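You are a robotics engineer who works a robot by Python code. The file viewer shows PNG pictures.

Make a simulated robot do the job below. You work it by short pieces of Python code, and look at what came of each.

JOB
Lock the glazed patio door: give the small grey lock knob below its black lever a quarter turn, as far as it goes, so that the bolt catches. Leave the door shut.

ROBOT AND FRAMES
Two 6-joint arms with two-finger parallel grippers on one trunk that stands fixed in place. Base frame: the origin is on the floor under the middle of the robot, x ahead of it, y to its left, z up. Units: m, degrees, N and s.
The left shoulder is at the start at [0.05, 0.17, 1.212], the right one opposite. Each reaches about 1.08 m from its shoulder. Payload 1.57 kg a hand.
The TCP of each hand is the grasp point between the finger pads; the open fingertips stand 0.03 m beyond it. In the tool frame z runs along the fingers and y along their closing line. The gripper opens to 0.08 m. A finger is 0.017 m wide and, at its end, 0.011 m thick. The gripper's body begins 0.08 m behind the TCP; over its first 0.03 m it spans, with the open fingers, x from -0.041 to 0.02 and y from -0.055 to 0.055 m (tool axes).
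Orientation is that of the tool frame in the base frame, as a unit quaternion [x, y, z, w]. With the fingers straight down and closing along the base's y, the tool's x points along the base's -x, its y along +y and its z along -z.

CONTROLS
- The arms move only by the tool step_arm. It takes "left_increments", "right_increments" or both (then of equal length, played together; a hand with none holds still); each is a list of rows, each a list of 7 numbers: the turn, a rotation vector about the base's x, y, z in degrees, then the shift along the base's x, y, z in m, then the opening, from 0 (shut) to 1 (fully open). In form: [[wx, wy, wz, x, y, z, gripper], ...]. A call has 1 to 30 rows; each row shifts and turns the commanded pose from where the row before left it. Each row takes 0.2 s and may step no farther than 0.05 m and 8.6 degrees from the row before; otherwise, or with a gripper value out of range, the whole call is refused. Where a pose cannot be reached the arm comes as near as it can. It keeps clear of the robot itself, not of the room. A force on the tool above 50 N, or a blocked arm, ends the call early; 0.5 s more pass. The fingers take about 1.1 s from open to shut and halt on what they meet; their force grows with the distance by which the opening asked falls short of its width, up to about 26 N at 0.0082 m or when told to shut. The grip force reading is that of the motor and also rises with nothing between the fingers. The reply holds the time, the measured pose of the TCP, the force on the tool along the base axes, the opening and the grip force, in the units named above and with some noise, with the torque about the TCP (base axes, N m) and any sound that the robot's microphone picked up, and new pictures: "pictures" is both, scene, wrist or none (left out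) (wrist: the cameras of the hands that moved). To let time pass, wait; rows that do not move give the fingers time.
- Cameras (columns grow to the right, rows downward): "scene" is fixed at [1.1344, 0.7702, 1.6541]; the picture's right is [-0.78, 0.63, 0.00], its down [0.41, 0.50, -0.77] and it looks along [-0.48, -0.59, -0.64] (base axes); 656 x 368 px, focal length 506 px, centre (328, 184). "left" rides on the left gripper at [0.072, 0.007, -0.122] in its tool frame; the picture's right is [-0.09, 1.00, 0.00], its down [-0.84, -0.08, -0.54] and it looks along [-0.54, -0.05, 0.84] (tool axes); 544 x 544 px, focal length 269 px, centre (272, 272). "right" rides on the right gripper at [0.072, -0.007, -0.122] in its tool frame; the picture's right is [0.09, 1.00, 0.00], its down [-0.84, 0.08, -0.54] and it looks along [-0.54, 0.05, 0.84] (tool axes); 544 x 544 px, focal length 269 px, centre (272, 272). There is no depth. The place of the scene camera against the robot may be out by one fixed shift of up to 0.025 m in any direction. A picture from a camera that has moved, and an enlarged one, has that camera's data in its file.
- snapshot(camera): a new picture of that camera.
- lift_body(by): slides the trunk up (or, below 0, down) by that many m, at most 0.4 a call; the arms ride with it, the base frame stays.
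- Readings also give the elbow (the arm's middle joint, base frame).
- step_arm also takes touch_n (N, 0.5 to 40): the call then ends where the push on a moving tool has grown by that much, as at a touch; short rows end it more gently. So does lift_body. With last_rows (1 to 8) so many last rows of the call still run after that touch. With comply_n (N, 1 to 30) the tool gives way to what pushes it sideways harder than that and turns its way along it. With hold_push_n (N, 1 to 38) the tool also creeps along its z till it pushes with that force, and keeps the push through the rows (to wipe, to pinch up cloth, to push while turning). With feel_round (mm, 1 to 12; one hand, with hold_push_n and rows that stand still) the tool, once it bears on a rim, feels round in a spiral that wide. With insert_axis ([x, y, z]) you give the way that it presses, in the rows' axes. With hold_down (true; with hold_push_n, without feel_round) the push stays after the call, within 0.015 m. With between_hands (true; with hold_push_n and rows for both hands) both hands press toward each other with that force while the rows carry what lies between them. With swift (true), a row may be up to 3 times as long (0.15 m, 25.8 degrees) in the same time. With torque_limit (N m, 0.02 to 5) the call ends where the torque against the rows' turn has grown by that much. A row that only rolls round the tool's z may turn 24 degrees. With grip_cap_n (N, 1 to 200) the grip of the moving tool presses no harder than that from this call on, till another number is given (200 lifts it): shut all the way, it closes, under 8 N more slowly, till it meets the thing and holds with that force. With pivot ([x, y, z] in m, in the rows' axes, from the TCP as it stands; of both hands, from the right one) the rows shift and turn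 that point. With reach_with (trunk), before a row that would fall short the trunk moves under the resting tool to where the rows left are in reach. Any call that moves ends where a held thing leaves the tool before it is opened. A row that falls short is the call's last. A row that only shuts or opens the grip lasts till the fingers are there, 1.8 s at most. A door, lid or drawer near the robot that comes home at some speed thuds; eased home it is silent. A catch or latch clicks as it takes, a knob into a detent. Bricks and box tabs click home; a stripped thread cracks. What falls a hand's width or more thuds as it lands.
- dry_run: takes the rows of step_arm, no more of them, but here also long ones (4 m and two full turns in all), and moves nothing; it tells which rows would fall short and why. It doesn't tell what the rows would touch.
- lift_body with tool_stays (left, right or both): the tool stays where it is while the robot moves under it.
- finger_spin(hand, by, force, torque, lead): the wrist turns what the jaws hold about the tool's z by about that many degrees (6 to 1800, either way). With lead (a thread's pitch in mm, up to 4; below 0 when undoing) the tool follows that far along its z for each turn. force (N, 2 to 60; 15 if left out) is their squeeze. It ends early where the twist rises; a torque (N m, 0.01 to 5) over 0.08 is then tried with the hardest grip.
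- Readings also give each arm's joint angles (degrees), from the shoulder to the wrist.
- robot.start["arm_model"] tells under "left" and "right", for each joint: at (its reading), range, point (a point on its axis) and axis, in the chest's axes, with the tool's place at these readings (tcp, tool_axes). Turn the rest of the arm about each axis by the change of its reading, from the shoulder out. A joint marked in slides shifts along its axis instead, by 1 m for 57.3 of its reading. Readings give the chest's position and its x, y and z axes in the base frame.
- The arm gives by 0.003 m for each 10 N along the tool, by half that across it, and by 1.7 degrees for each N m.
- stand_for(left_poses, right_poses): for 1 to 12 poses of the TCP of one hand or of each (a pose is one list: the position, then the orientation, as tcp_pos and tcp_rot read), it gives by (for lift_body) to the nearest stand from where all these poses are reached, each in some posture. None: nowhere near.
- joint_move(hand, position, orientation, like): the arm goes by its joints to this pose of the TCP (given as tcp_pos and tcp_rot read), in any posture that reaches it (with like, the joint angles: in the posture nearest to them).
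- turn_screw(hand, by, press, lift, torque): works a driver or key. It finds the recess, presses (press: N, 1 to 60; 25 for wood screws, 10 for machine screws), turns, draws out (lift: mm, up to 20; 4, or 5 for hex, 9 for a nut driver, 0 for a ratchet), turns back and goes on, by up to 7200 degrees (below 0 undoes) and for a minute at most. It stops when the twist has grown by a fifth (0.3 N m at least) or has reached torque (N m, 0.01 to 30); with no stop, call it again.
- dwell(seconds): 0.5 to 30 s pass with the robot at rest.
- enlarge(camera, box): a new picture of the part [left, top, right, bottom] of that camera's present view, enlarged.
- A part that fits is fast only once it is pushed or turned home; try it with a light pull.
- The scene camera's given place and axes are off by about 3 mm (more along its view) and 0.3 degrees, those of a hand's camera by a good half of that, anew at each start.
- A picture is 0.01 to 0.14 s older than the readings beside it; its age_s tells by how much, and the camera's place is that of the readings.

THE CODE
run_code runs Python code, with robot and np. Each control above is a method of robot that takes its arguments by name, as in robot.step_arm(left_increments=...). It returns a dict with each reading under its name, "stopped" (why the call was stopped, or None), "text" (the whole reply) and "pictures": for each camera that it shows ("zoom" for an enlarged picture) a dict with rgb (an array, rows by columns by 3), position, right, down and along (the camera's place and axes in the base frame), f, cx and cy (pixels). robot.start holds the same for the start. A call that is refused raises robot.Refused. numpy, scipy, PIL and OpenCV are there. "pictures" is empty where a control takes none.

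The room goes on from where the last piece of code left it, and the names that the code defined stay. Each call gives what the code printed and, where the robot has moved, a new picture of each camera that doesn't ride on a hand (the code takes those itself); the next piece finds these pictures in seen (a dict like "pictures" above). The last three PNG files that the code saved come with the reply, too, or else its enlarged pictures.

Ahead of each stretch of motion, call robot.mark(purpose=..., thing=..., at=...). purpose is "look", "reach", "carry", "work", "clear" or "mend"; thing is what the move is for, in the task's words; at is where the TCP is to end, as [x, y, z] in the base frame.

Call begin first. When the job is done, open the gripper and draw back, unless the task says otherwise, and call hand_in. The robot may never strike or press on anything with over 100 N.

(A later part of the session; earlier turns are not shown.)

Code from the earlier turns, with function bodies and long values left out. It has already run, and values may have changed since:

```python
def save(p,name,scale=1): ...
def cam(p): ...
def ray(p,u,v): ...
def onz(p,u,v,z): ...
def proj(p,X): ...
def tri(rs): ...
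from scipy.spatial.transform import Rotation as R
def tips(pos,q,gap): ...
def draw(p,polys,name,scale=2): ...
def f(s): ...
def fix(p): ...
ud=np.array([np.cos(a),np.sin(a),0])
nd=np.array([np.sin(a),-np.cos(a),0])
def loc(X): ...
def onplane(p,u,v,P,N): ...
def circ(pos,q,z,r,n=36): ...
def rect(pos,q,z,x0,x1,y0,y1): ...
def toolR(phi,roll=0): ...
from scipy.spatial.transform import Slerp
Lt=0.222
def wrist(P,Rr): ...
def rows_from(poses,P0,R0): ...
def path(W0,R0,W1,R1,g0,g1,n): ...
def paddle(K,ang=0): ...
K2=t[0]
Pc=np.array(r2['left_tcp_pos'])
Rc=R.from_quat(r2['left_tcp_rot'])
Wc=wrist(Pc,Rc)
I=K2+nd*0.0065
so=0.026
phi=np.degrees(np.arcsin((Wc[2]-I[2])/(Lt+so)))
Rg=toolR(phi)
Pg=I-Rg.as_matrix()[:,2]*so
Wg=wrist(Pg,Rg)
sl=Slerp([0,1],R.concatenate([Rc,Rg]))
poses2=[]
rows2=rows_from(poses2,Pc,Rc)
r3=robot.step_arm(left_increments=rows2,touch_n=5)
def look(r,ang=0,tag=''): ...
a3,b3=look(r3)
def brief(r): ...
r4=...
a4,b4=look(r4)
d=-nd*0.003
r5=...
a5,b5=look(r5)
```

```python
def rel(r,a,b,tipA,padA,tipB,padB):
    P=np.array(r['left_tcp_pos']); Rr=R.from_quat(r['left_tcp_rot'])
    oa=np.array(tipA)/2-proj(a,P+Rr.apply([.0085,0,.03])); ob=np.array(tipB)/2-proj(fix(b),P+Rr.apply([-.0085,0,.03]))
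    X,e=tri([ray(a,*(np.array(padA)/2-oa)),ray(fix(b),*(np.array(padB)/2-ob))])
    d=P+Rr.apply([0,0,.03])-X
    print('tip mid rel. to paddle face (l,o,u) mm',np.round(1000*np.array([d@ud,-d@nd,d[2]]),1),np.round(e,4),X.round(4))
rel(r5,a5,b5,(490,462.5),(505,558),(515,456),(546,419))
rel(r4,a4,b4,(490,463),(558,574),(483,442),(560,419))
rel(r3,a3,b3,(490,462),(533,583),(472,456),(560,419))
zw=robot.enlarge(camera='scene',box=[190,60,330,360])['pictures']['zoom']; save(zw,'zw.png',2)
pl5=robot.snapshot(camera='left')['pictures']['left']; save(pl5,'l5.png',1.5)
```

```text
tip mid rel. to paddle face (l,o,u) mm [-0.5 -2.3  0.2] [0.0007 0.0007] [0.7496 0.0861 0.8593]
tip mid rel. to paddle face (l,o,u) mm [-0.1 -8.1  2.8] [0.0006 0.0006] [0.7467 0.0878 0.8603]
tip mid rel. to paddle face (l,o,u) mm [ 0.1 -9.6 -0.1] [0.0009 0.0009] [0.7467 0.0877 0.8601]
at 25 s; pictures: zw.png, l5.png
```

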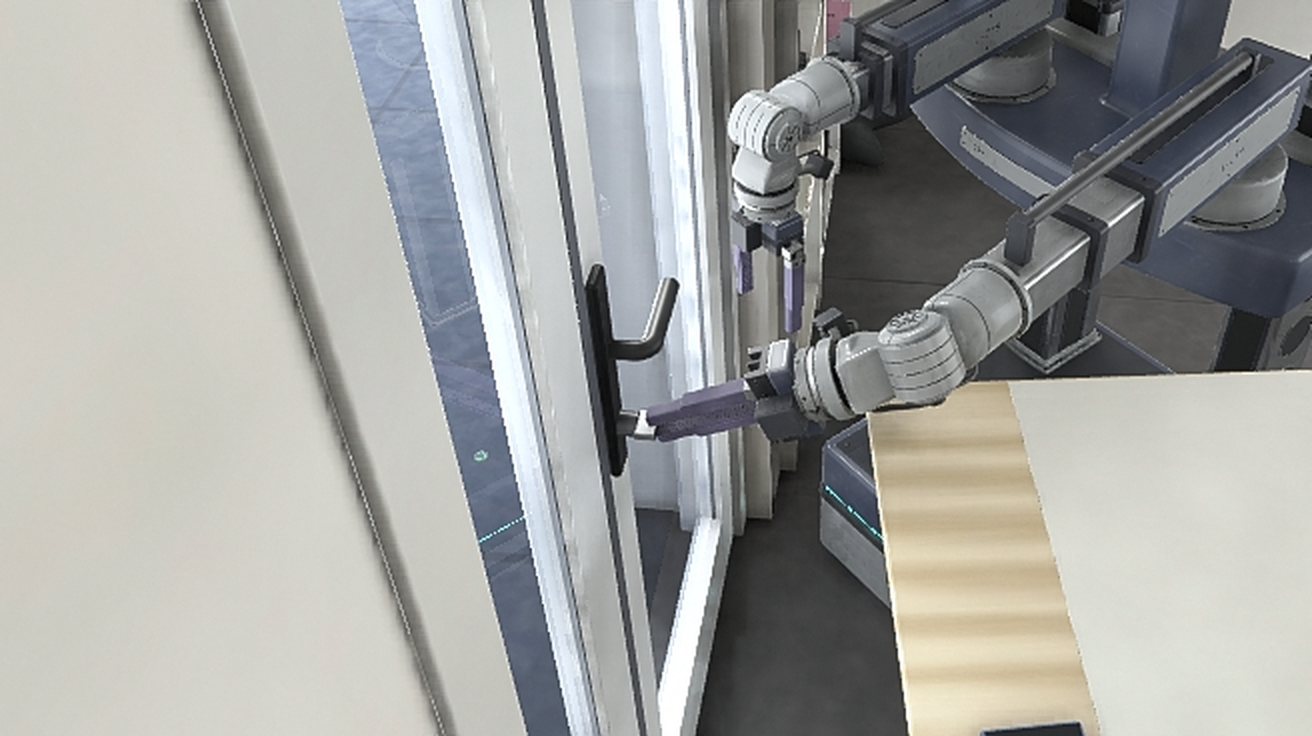

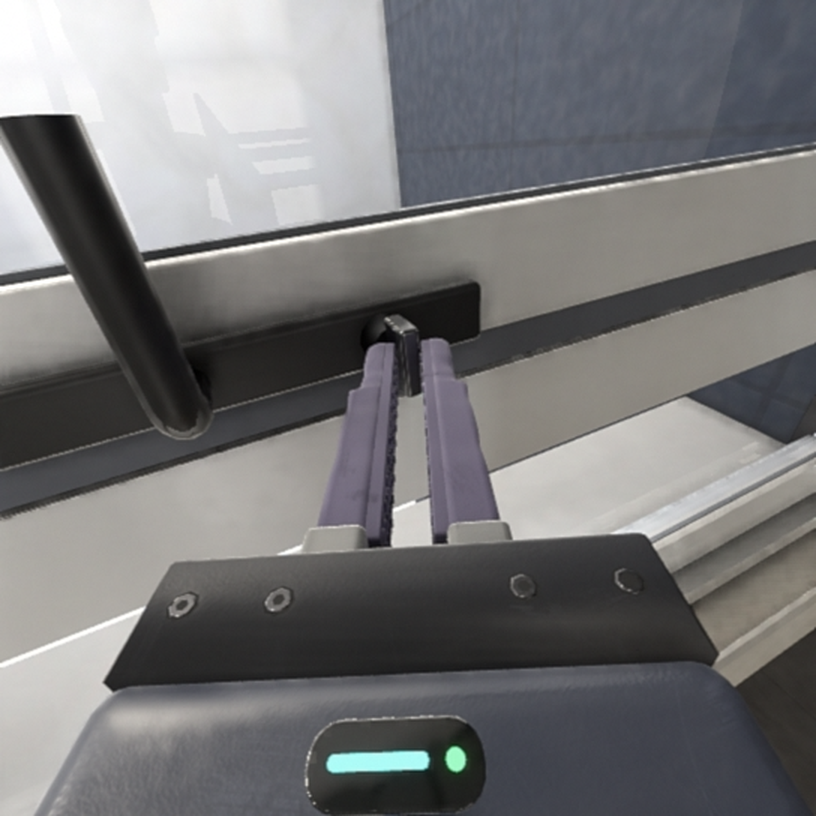

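```python
d=nd*0.0045+ud*0.0005
robot.mark(purpose='mend',thing='small grey lock knob',at=[float(x) for x in np.array(r5['left_tcp_pos'])+d])
r6=robot.step_arm(left_increments=[[0,0,0,0,0,0,0.18]]+[[0,0,0,float(d[0]/3),float(d[1]/3),0,0.18]]*3,touch_n=4)
brief(r6)
r7=robot.step_arm(left_increments=[[0,0,0,0,0,0,0]]*2)
brief(r7); a7,b7=look(r7)
```

```text
stopped in row 4 (left hand): the force on the tool changed by as much as was asked; the commanded pose now lies on the row's line, as far along as the tool got
time: 26.9
left_tcp_pos: [0.73, 0.1047, 0.8725]
left_tcp_rot: [-0.326, 0.772, -0.504, 0.212]
left_contact_force: [0.4, 0.7, 0.1]
left_wrist_torque: [0.0, -0.01, 0.03]
left_finger_gap: 0.0147
left_gripper_force: 0.2
left_joint angles: [7.9, 0.0, 3.3, 4.8, 60.9, -55.8, 17.5]
left_elbow: [0.4839, 0.2274, 0.9615]
left joints allow a turn about the tool's z of: [190.0, -150.0]
stopped in row 4 (left hand): the force on the tool changed by as much as was asked; the commanded pose now lies on the row's line, as far along as the tool got
None
time: 27.6
left_tcp_pos: [0.7304, 0.1021, 0.8719]
left_tcp_rot: [-0.326, 0.772, -0.503, 0.212]
left_contact_force: [-1.6, 0.7, 1.2]
left_mean force: [-0.95, 0.8, -0.2]
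left_wrist_torque: [0.01, -0.02, 0.04]
left_finger_gap: 0.0099
left_gripper_force: 25.6
left_joint angles: [7.8, 0.0, 3.3, 4.8, 60.8, -55.8, 17.6]
left_elbow: [0.4839, 0.2274, 0.9615]
left joints allow a turn about the tool's z of: [190.0, -150.0]
at 28 s; pictures: scene, hand.png, scn.png
```

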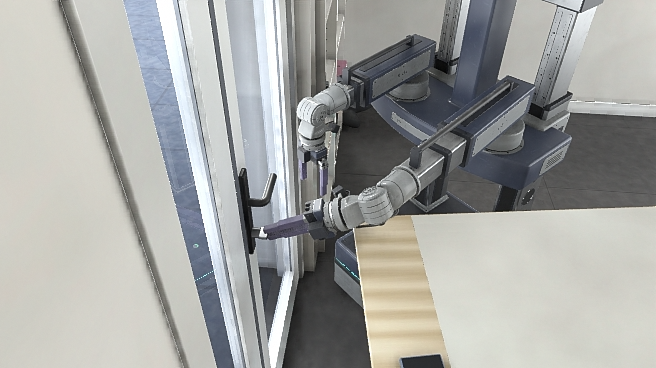

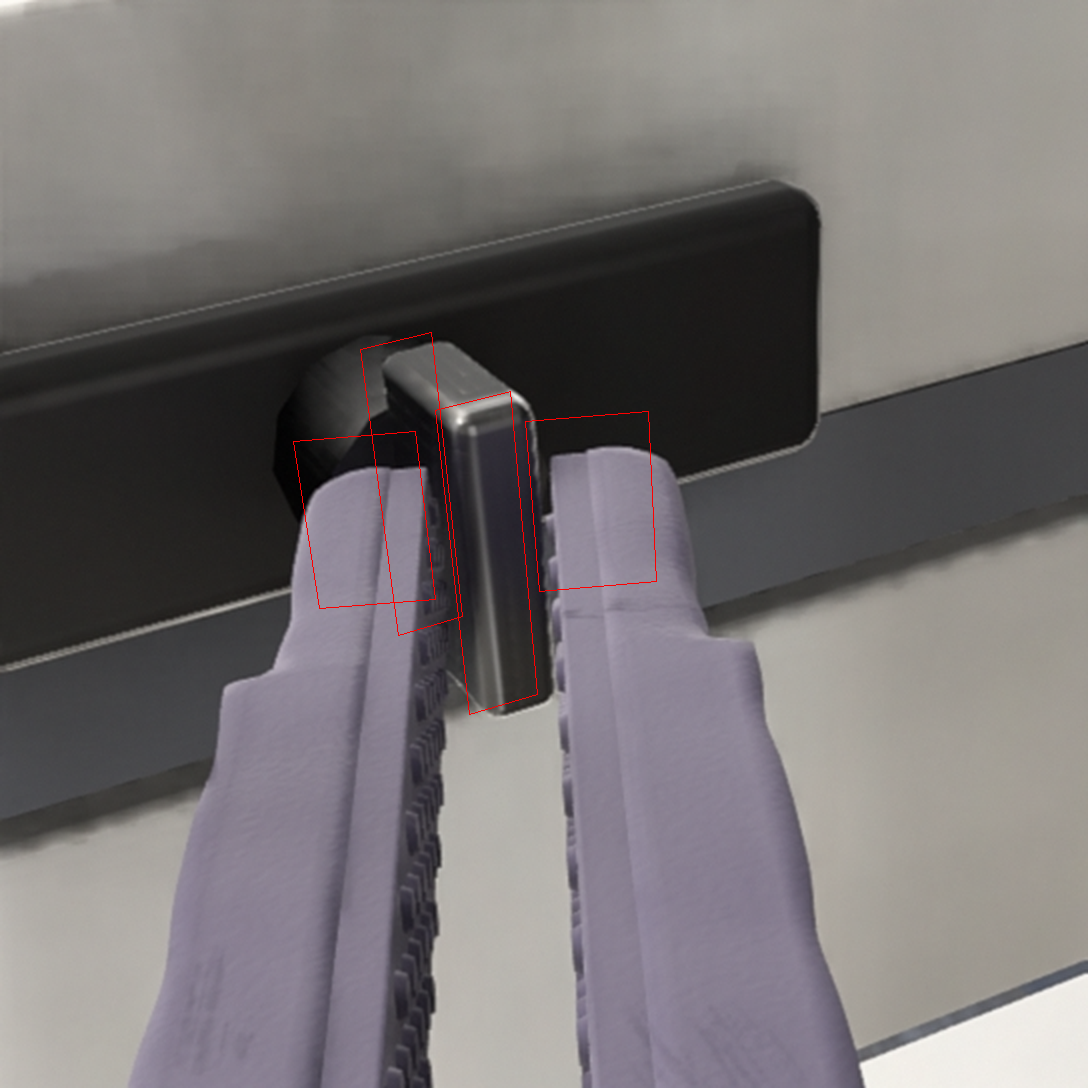

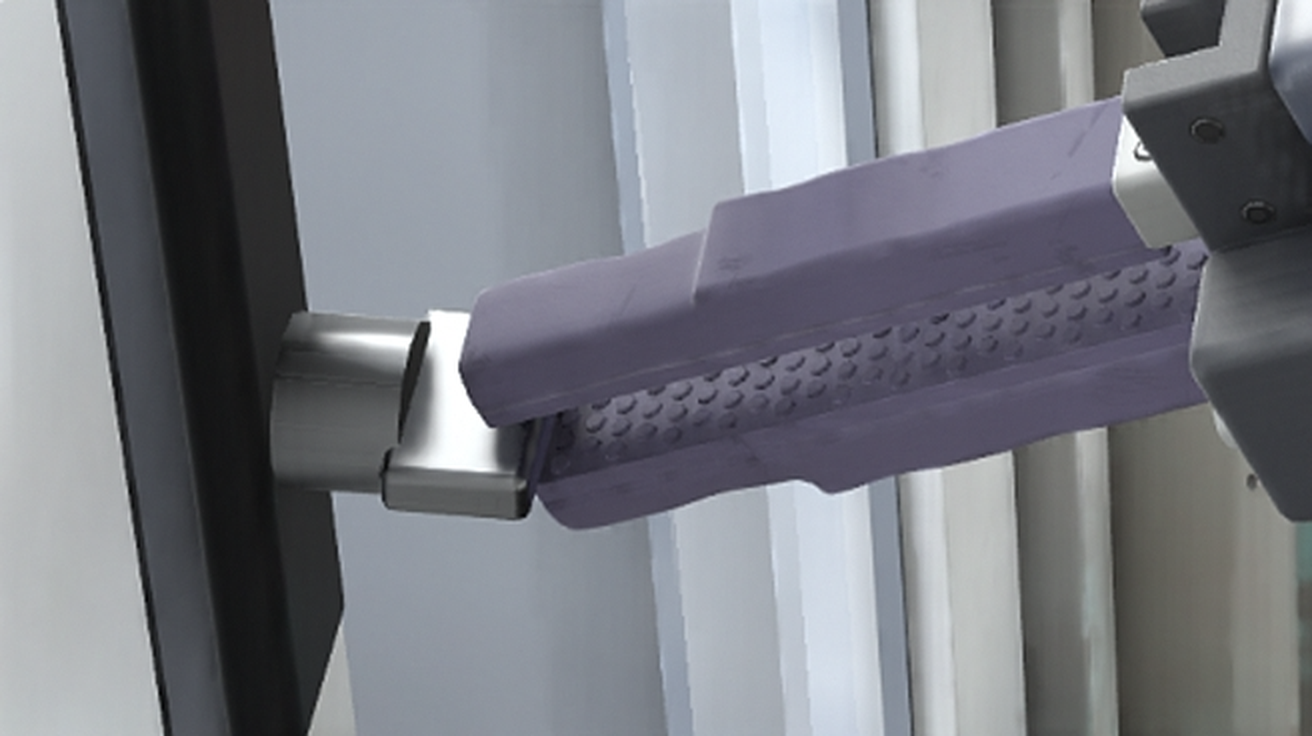

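```python
r8=robot.step_arm(left_increments=[[0,0,0,0,0,0,0.19]])
print(r8['left_finger_gap'],r8['left_contact_force'])
d=nd*0.0045+ud*0.0005
r9=robot.step_arm(left_increments=[[0,0,0,float(d[0]/3),float(d[1]/3),0,0.19]]*3,touch_n=4)
brief(r9); a9,b9=look(r9)
```

```text
0.0147 [-1.8, 2.0, 1.5]
stopped in row 3 (left hand): the force on the tool changed by as much as was asked; the commanded pose now lies on the row's line, as far along as the tool got
time: 29.6
left_tcp_pos: [0.7308, 0.1023, 0.8718]
left_tcp_rot: [-0.327, 0.772, -0.503, 0.211]
left_contact_force: [-2.2, 0.2, 0.6]
left_wrist_torque: [-0.02, 0.0, 0.0]
left_finger_gap: 0.0147
left_gripper_force: 0.2
left_joint angles: [7.9, 0.0, 3.3, 4.8, 60.8, -55.9, 17.6]
left_elbow: [0.4839, 0.2274, 0.9615]
left joints allow a turn about the tool's z of: [190.0, -150.0]
stopped in row 3 (left hand): the force on the tool changed by as much as was asked; the commanded pose now lies on the row's line, as far along as the tool got
at 30 s; pictures: scene, hand.png, scn.png
```

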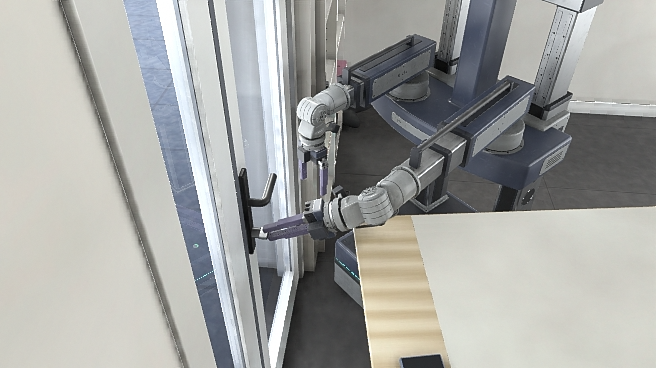

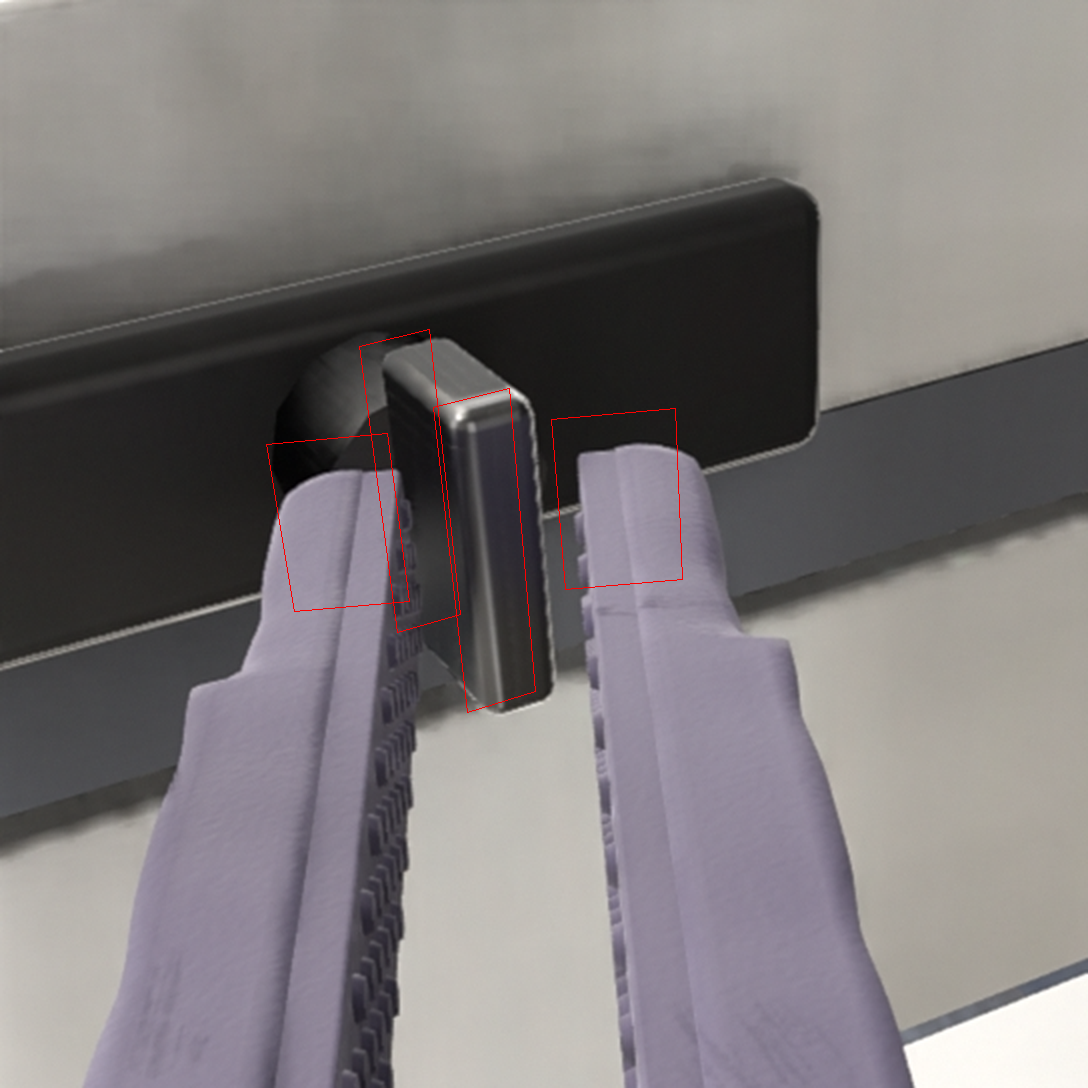

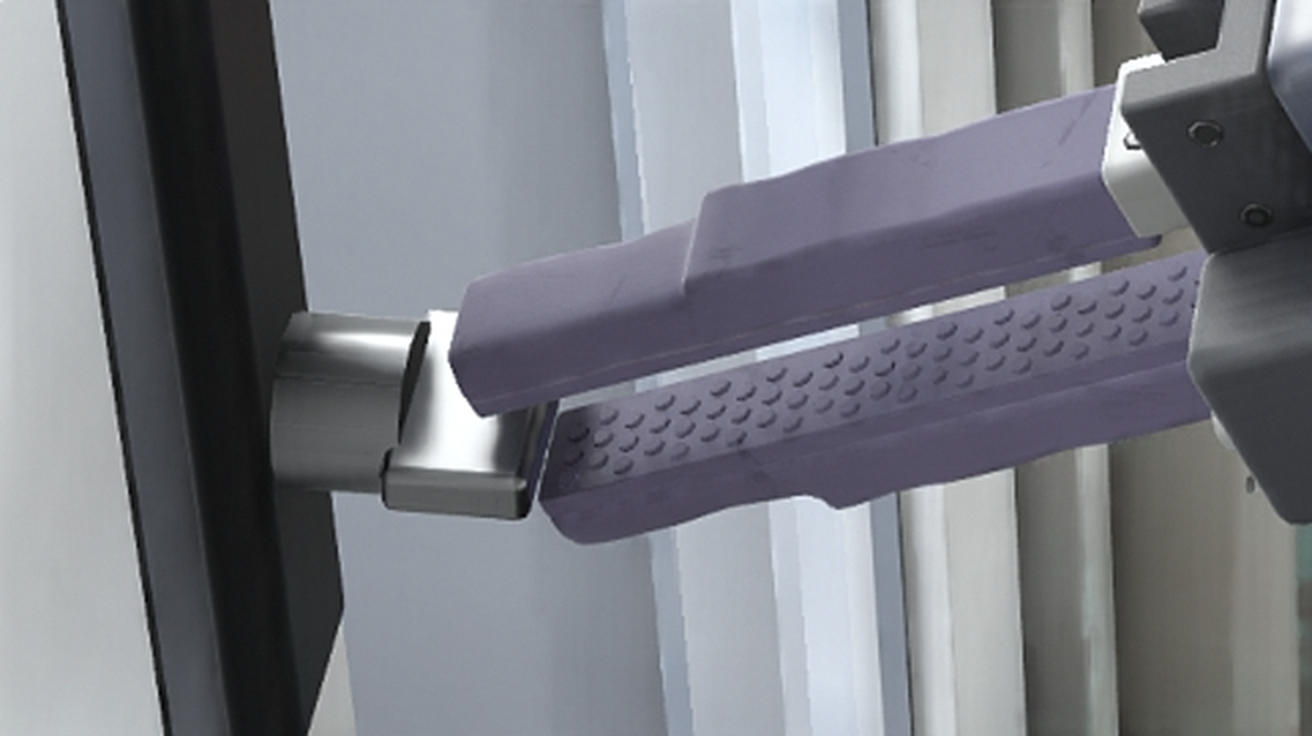

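```python
zt3=Rg.as_matrix()[:,2]
robot.mark(purpose='work',thing='small grey lock knob',at=[float(x) for x in r9['left_tcp_pos']])
r10=robot.step_arm(left_increments=[[0,0,0,0,0,0,0]])
print(r10['left_finger_gap'],r10['left_contact_force'],r10['left_gripper_force'])
steps=[2,3,3,4]+[7]*10+[4,3,3,3,3,2]
rows=[]
for i,s_ in enumerate(steps):
    d=nd*0.0007 if i==0 else np.zeros(3)
    rows.append([float(x) for x in [*(-zt3*s_),*d,0]])
def roll(r): return np.degrees((R.from_quat(r['left_tcp_rot'])*Rg.inv()).as_rotvec())@zt3
if 0.007<r10['left_finger_gap']<0.013:
    r11=robot.step_arm(left_increments=rows,torque_limit=0.28)
    brief(r11); print('roll',roll(r11),'twist',np.array(r11['left_wrist_torque'])@zt3); a11,b11=look(r11,roll(r11))
```

```text
0.01 [-2.5, 1.2, 0.0] 25.8
stopped in row 19 (left hand): the torque grew by the amount asked; the commanded pose is now the measured one
time: 34.5
left_tcp_pos: [0.7299, 0.1054, 0.8725]
left_tcp_rot: [0.777, -0.312, 0.506, 0.206]
left_contact_force: [-1.8, 1.6, 3.4]
left_wrist_torque: [0.18, -0.24, -0.12]
left_finger_gap: 0.0081
left_gripper_force: 25.7
left_joint angles: [8.0, 0.0, 3.3, 4.7, 60.7, -55.6, 107.9]
left_elbow: [0.4866, 0.2305, 0.9616]
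left joints allow a turn about the tool's z of: [280.0, -60.0]
stopped in row 19 (left hand): the torque grew by the amount asked; the commanded pose is now the measured one
roll -90.38346988428289 twist 0.319617827304345
at 35 s; pictures: scene, hand.png, scn.png
```

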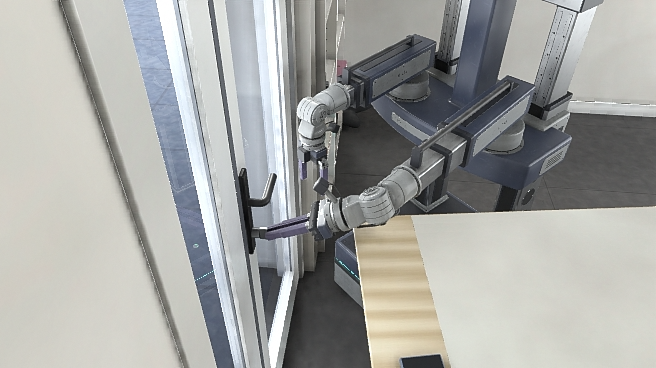

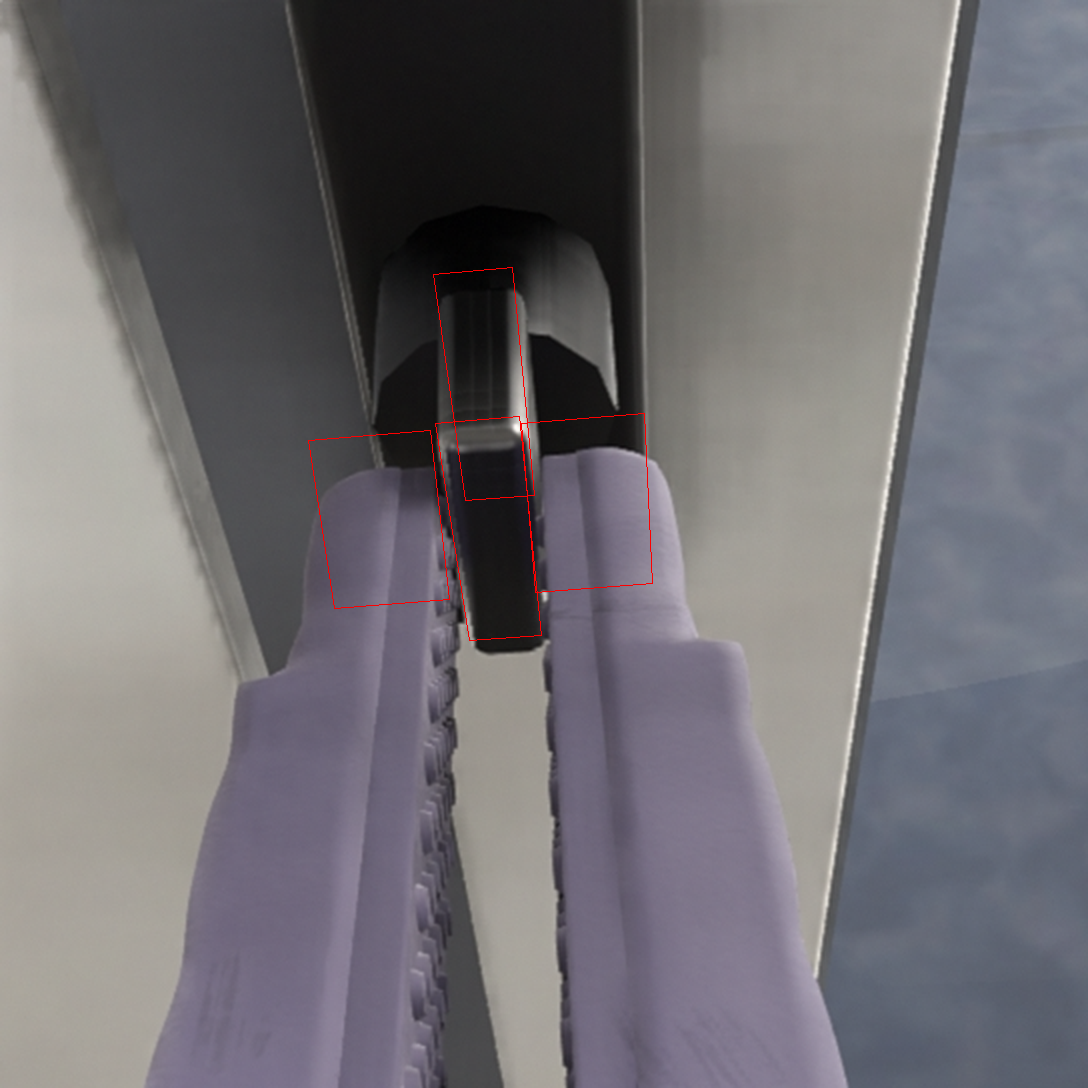

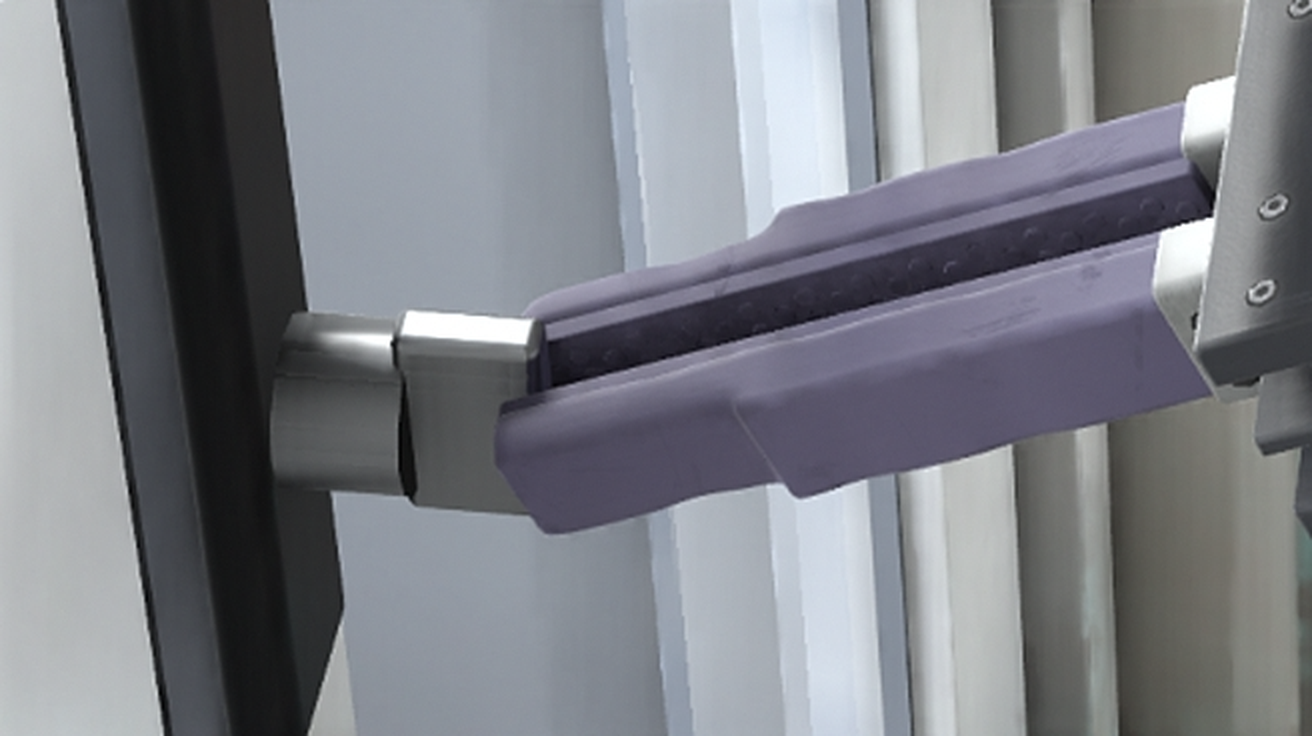

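```python
Pc=np.array(r11['left_tcp_pos']); Rc=R.from_quat(r11['left_tcp_rot']); Wc=wrist(Pc,Rc)
Re=toolR(9,-90); We=Wc-nd*0.11
sl=Slerp([0,1],R.concatenate([Rc,Re])); poses3=[(Pc,Rc,0.25)]
for tt,tr_,g in [(0.08,0.08,0.4),(0.22,0.27,0.6),(0.42,0.52,0.8),(0.63,0.75,1),(0.81,0.9,1),(0.94,0.98,1),(1,1,1)]:
    Rr=sl(tr_); poses3.append((Wc+(We-Wc)*tt+Rr.as_matrix()[:,2]*Lt,Rr,g))
ok=True
for P,Rr,g in poses3:
    pts=[loc(P+Rr.apply(v)) for v in ([-0.041,0,-0.08],[-0.041,0,-0.118],[-0.037,0,-0.145])]
    print(loc(P+Rr.apply([0.0085,0,0.03])),*pts)
    ok&=all(p[1]<0.155 or p[2]>0.024 for p in pts)
rows3=rows_from(poses3,Pc,Rc)
dr=robot.dry_run(left_increments=rows3)['text']; print(dr,ok)
if ok and dr.startswith('every'):
    robot.mark(purpose='clear',thing='small grey lock knob',at=[float(x) for x in poses3[-1][0]])
    r12=robot.step_arm(left_increments=rows3,pictures='wrist'); brief(r12)
    pl12=r12['pictures']['left']; save(pl12,'l12.png',1.5)
    b12=robot.enlarge(camera='scene',box=[215,160,315,260])['pictures']['zoom']; draw(fix(b12),[],'s12.png',2)
    b13=robot.enlarge(camera='scene',box=[235,215,290,260])['pictures']['zoom']; draw(fix(b13),paddle(K2+np.array([0,0,0]),-90),'s13.png',2)
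```

```text
[-0.0032 -0.0103  0.0049] [-0.004   0.1103  0.0039] [-0.0042  0.1451  0.0192] [-0.0043  0.1682  0.0337]
[-0.0033 -0.0034  0.0097] [-0.0041  0.1172  0.0063] [-0.0042  0.1522  0.0208] [-0.0043  0.1756  0.0349]
[-0.0035  0.0079  0.0214] [-0.0041  0.1282  0.012 ] [-0.0042  0.1639  0.0249] [-0.0043  0.188   0.0378]
[-0.0038  0.0254  0.037 ] [-0.0042  0.1449  0.0199] [-0.0043  0.1814  0.0304] [-0.0043  0.2062  0.0417]
[-0.0041  0.0453  0.0516] [-0.0043  0.1635  0.0274] [-0.0043  0.2006  0.0358] [-0.0043  0.226   0.0456]
[-0.0043  0.0635  0.0612] [-0.0043  0.1807  0.0325] [-0.0044  0.218   0.0394] [-0.0044  0.2439  0.0482]
[-0.0044  0.0771  0.0663] [-0.0044  0.1936  0.0352] [-0.0044  0.2311  0.0414] [-0.0044  0.2571  0.0497]
[-0.0044  0.0835  0.0676] [-0.0044  0.1999  0.0359] [-0.0044  0.2374  0.0419] [-0.0044  0.2635  0.05  ]
every row is in reach True
None
time: 37.5
left_tcp_pos: [0.6632, 0.1705, 0.9269]
left_tcp_rot: [0.706, -0.281, 0.6, 0.248]
left_contact_force: [0.4, -0.2, -0.3]
left_wrist_torque: [0.05, -0.03, -0.04]
left_finger_gap: 0.0798
left_gripper_force: 0.1
left_joint angles: [18.3, 0.0, 1.6, 3.0, 79.8, -62.8, 95.4]
left_elbow: [0.4127, 0.2881, 0.9604]
left joints allow a turn about the tool's z of: [260.0, -70.0]
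at 37 s; pictures: scene, l12.png, s12.png, s13.png
```

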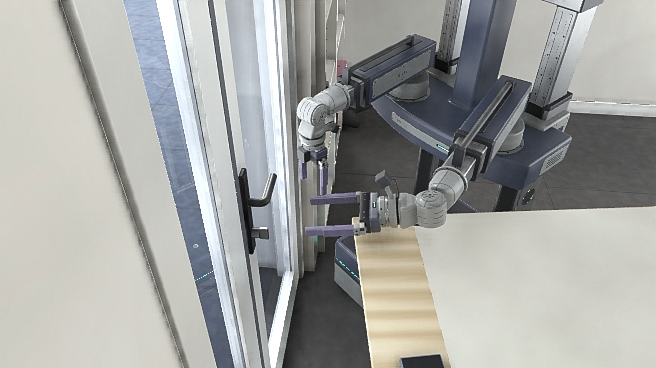

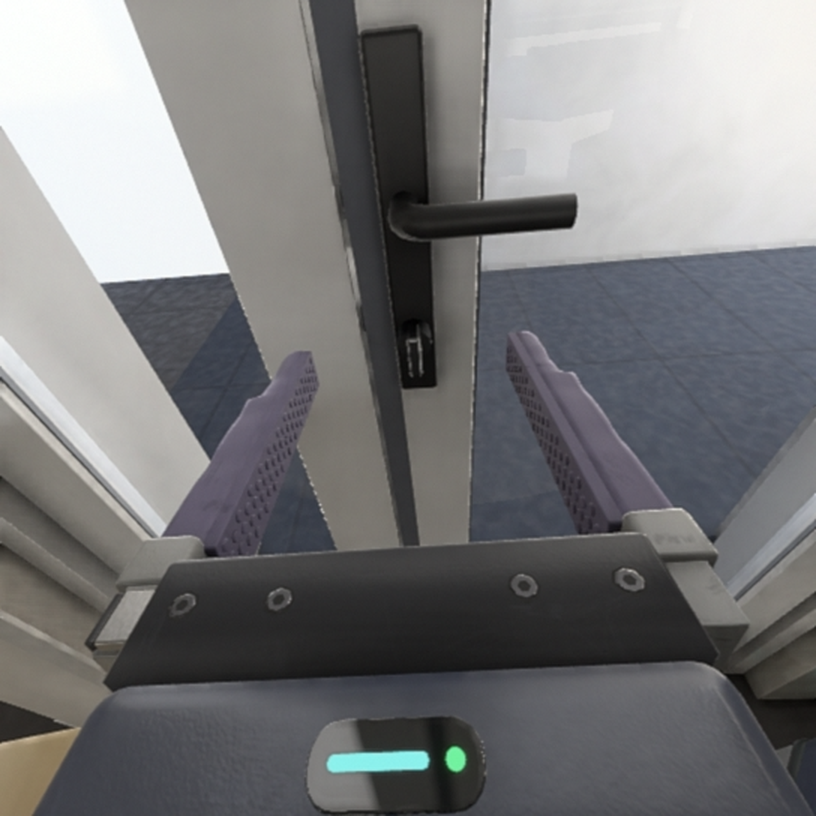

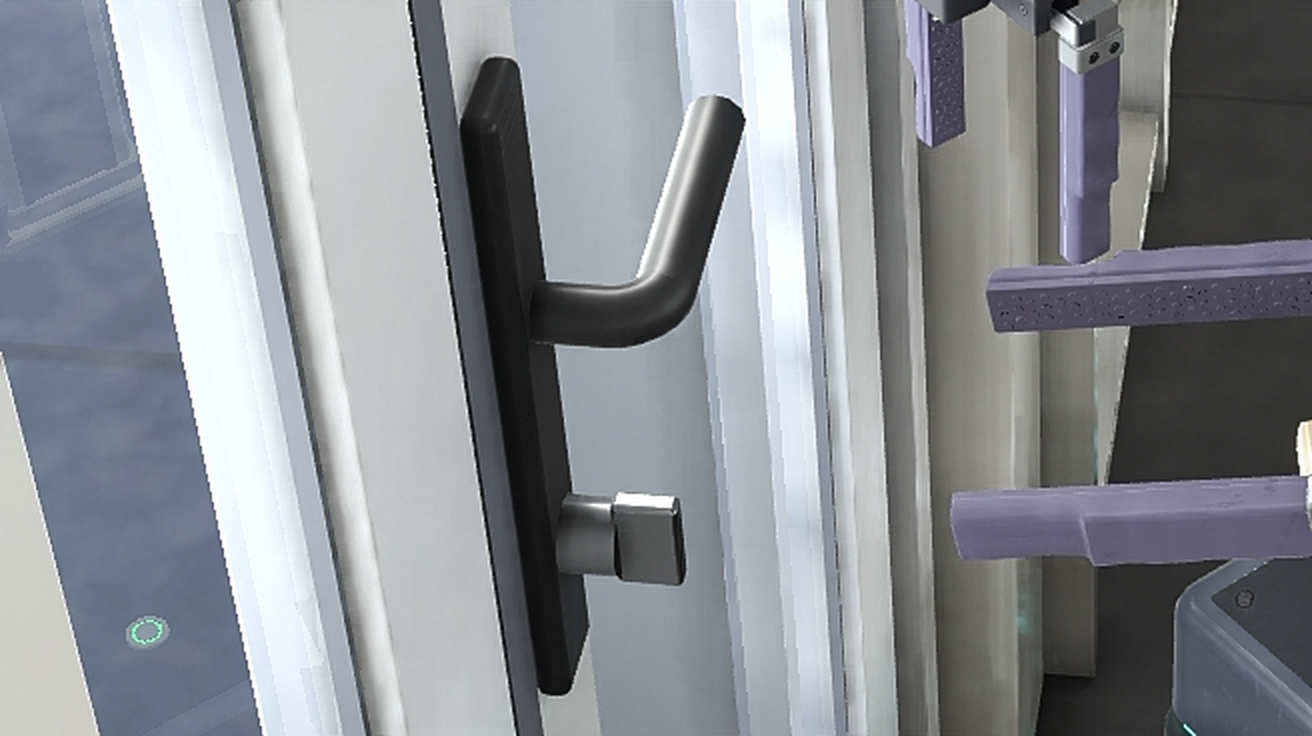

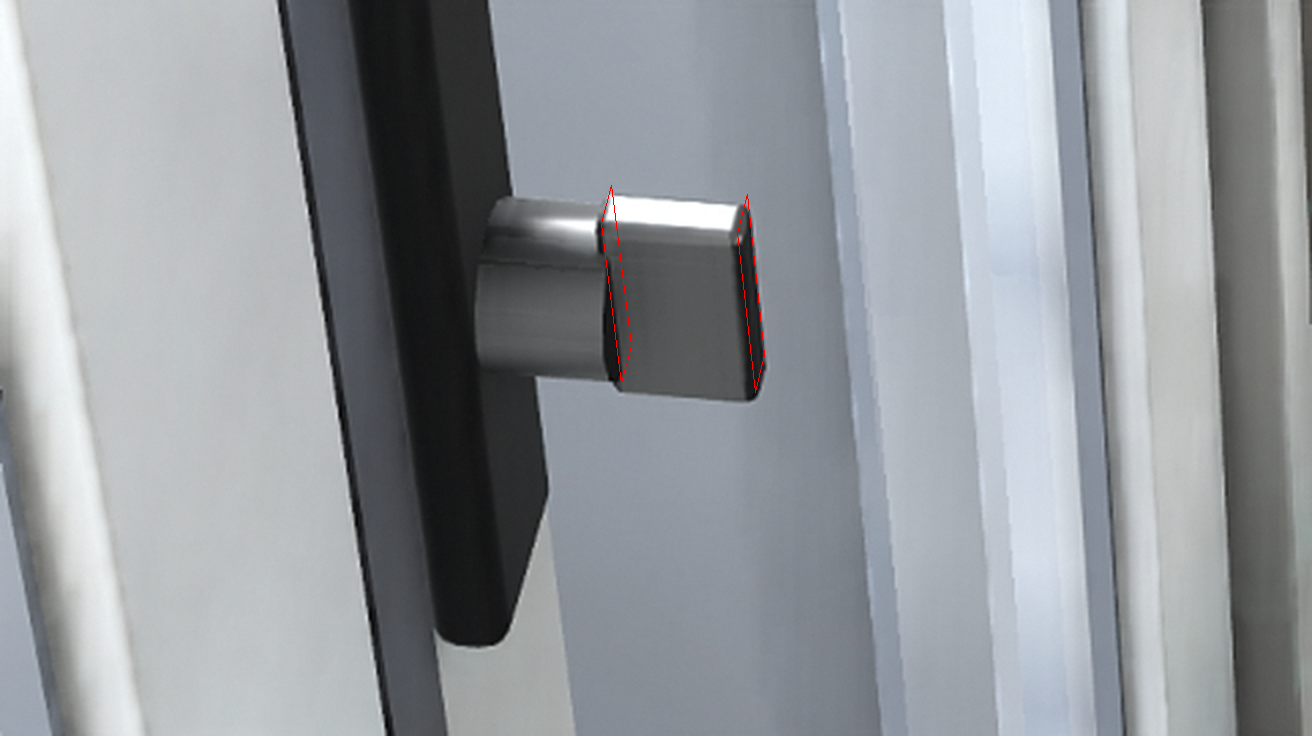

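```python
zz=robot.enlarge(camera='left',box=[232,185,322,275])['pictures']['zoom']
zz2=dict(zz); zz2['rgb']=(255*(zz['rgb']/255.)**0.55)
draw(zz2,paddle(K2,-90),'fin.png',1.8)
```

```text
at 37 s; pictures: fin.png
```

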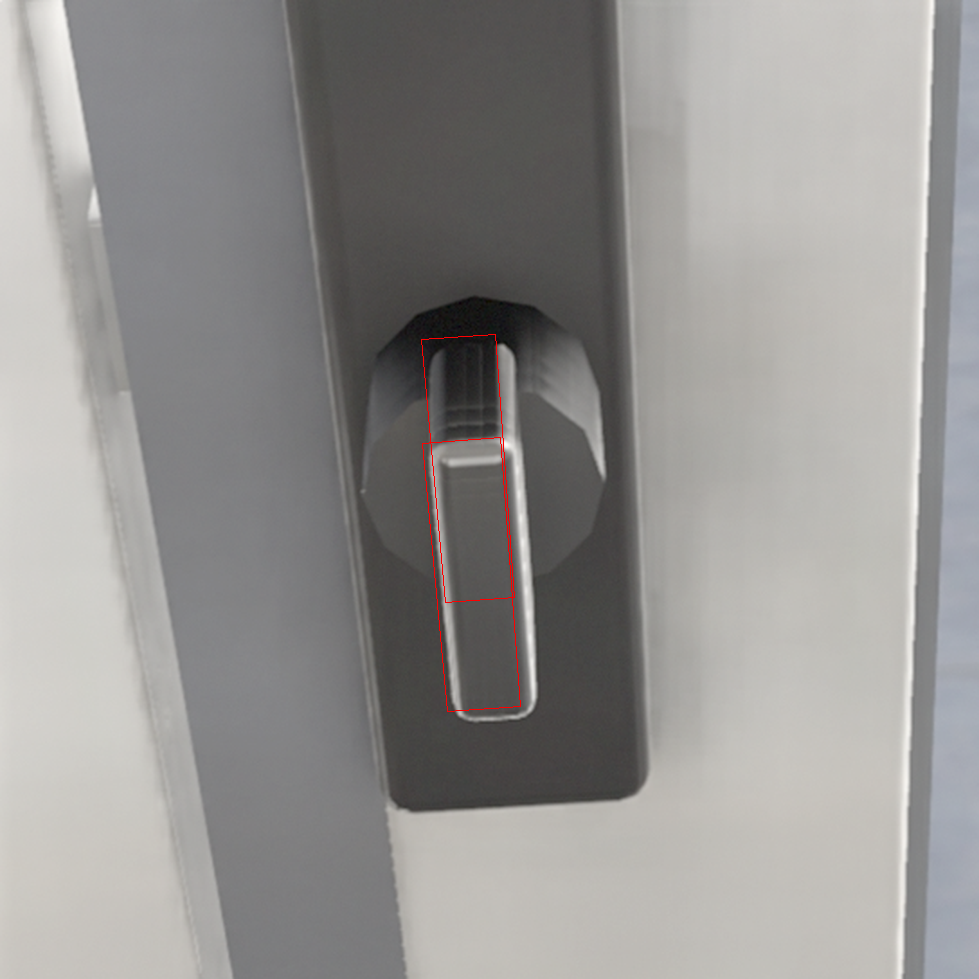

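Request:
hand_in()

```text
Handed in.
```

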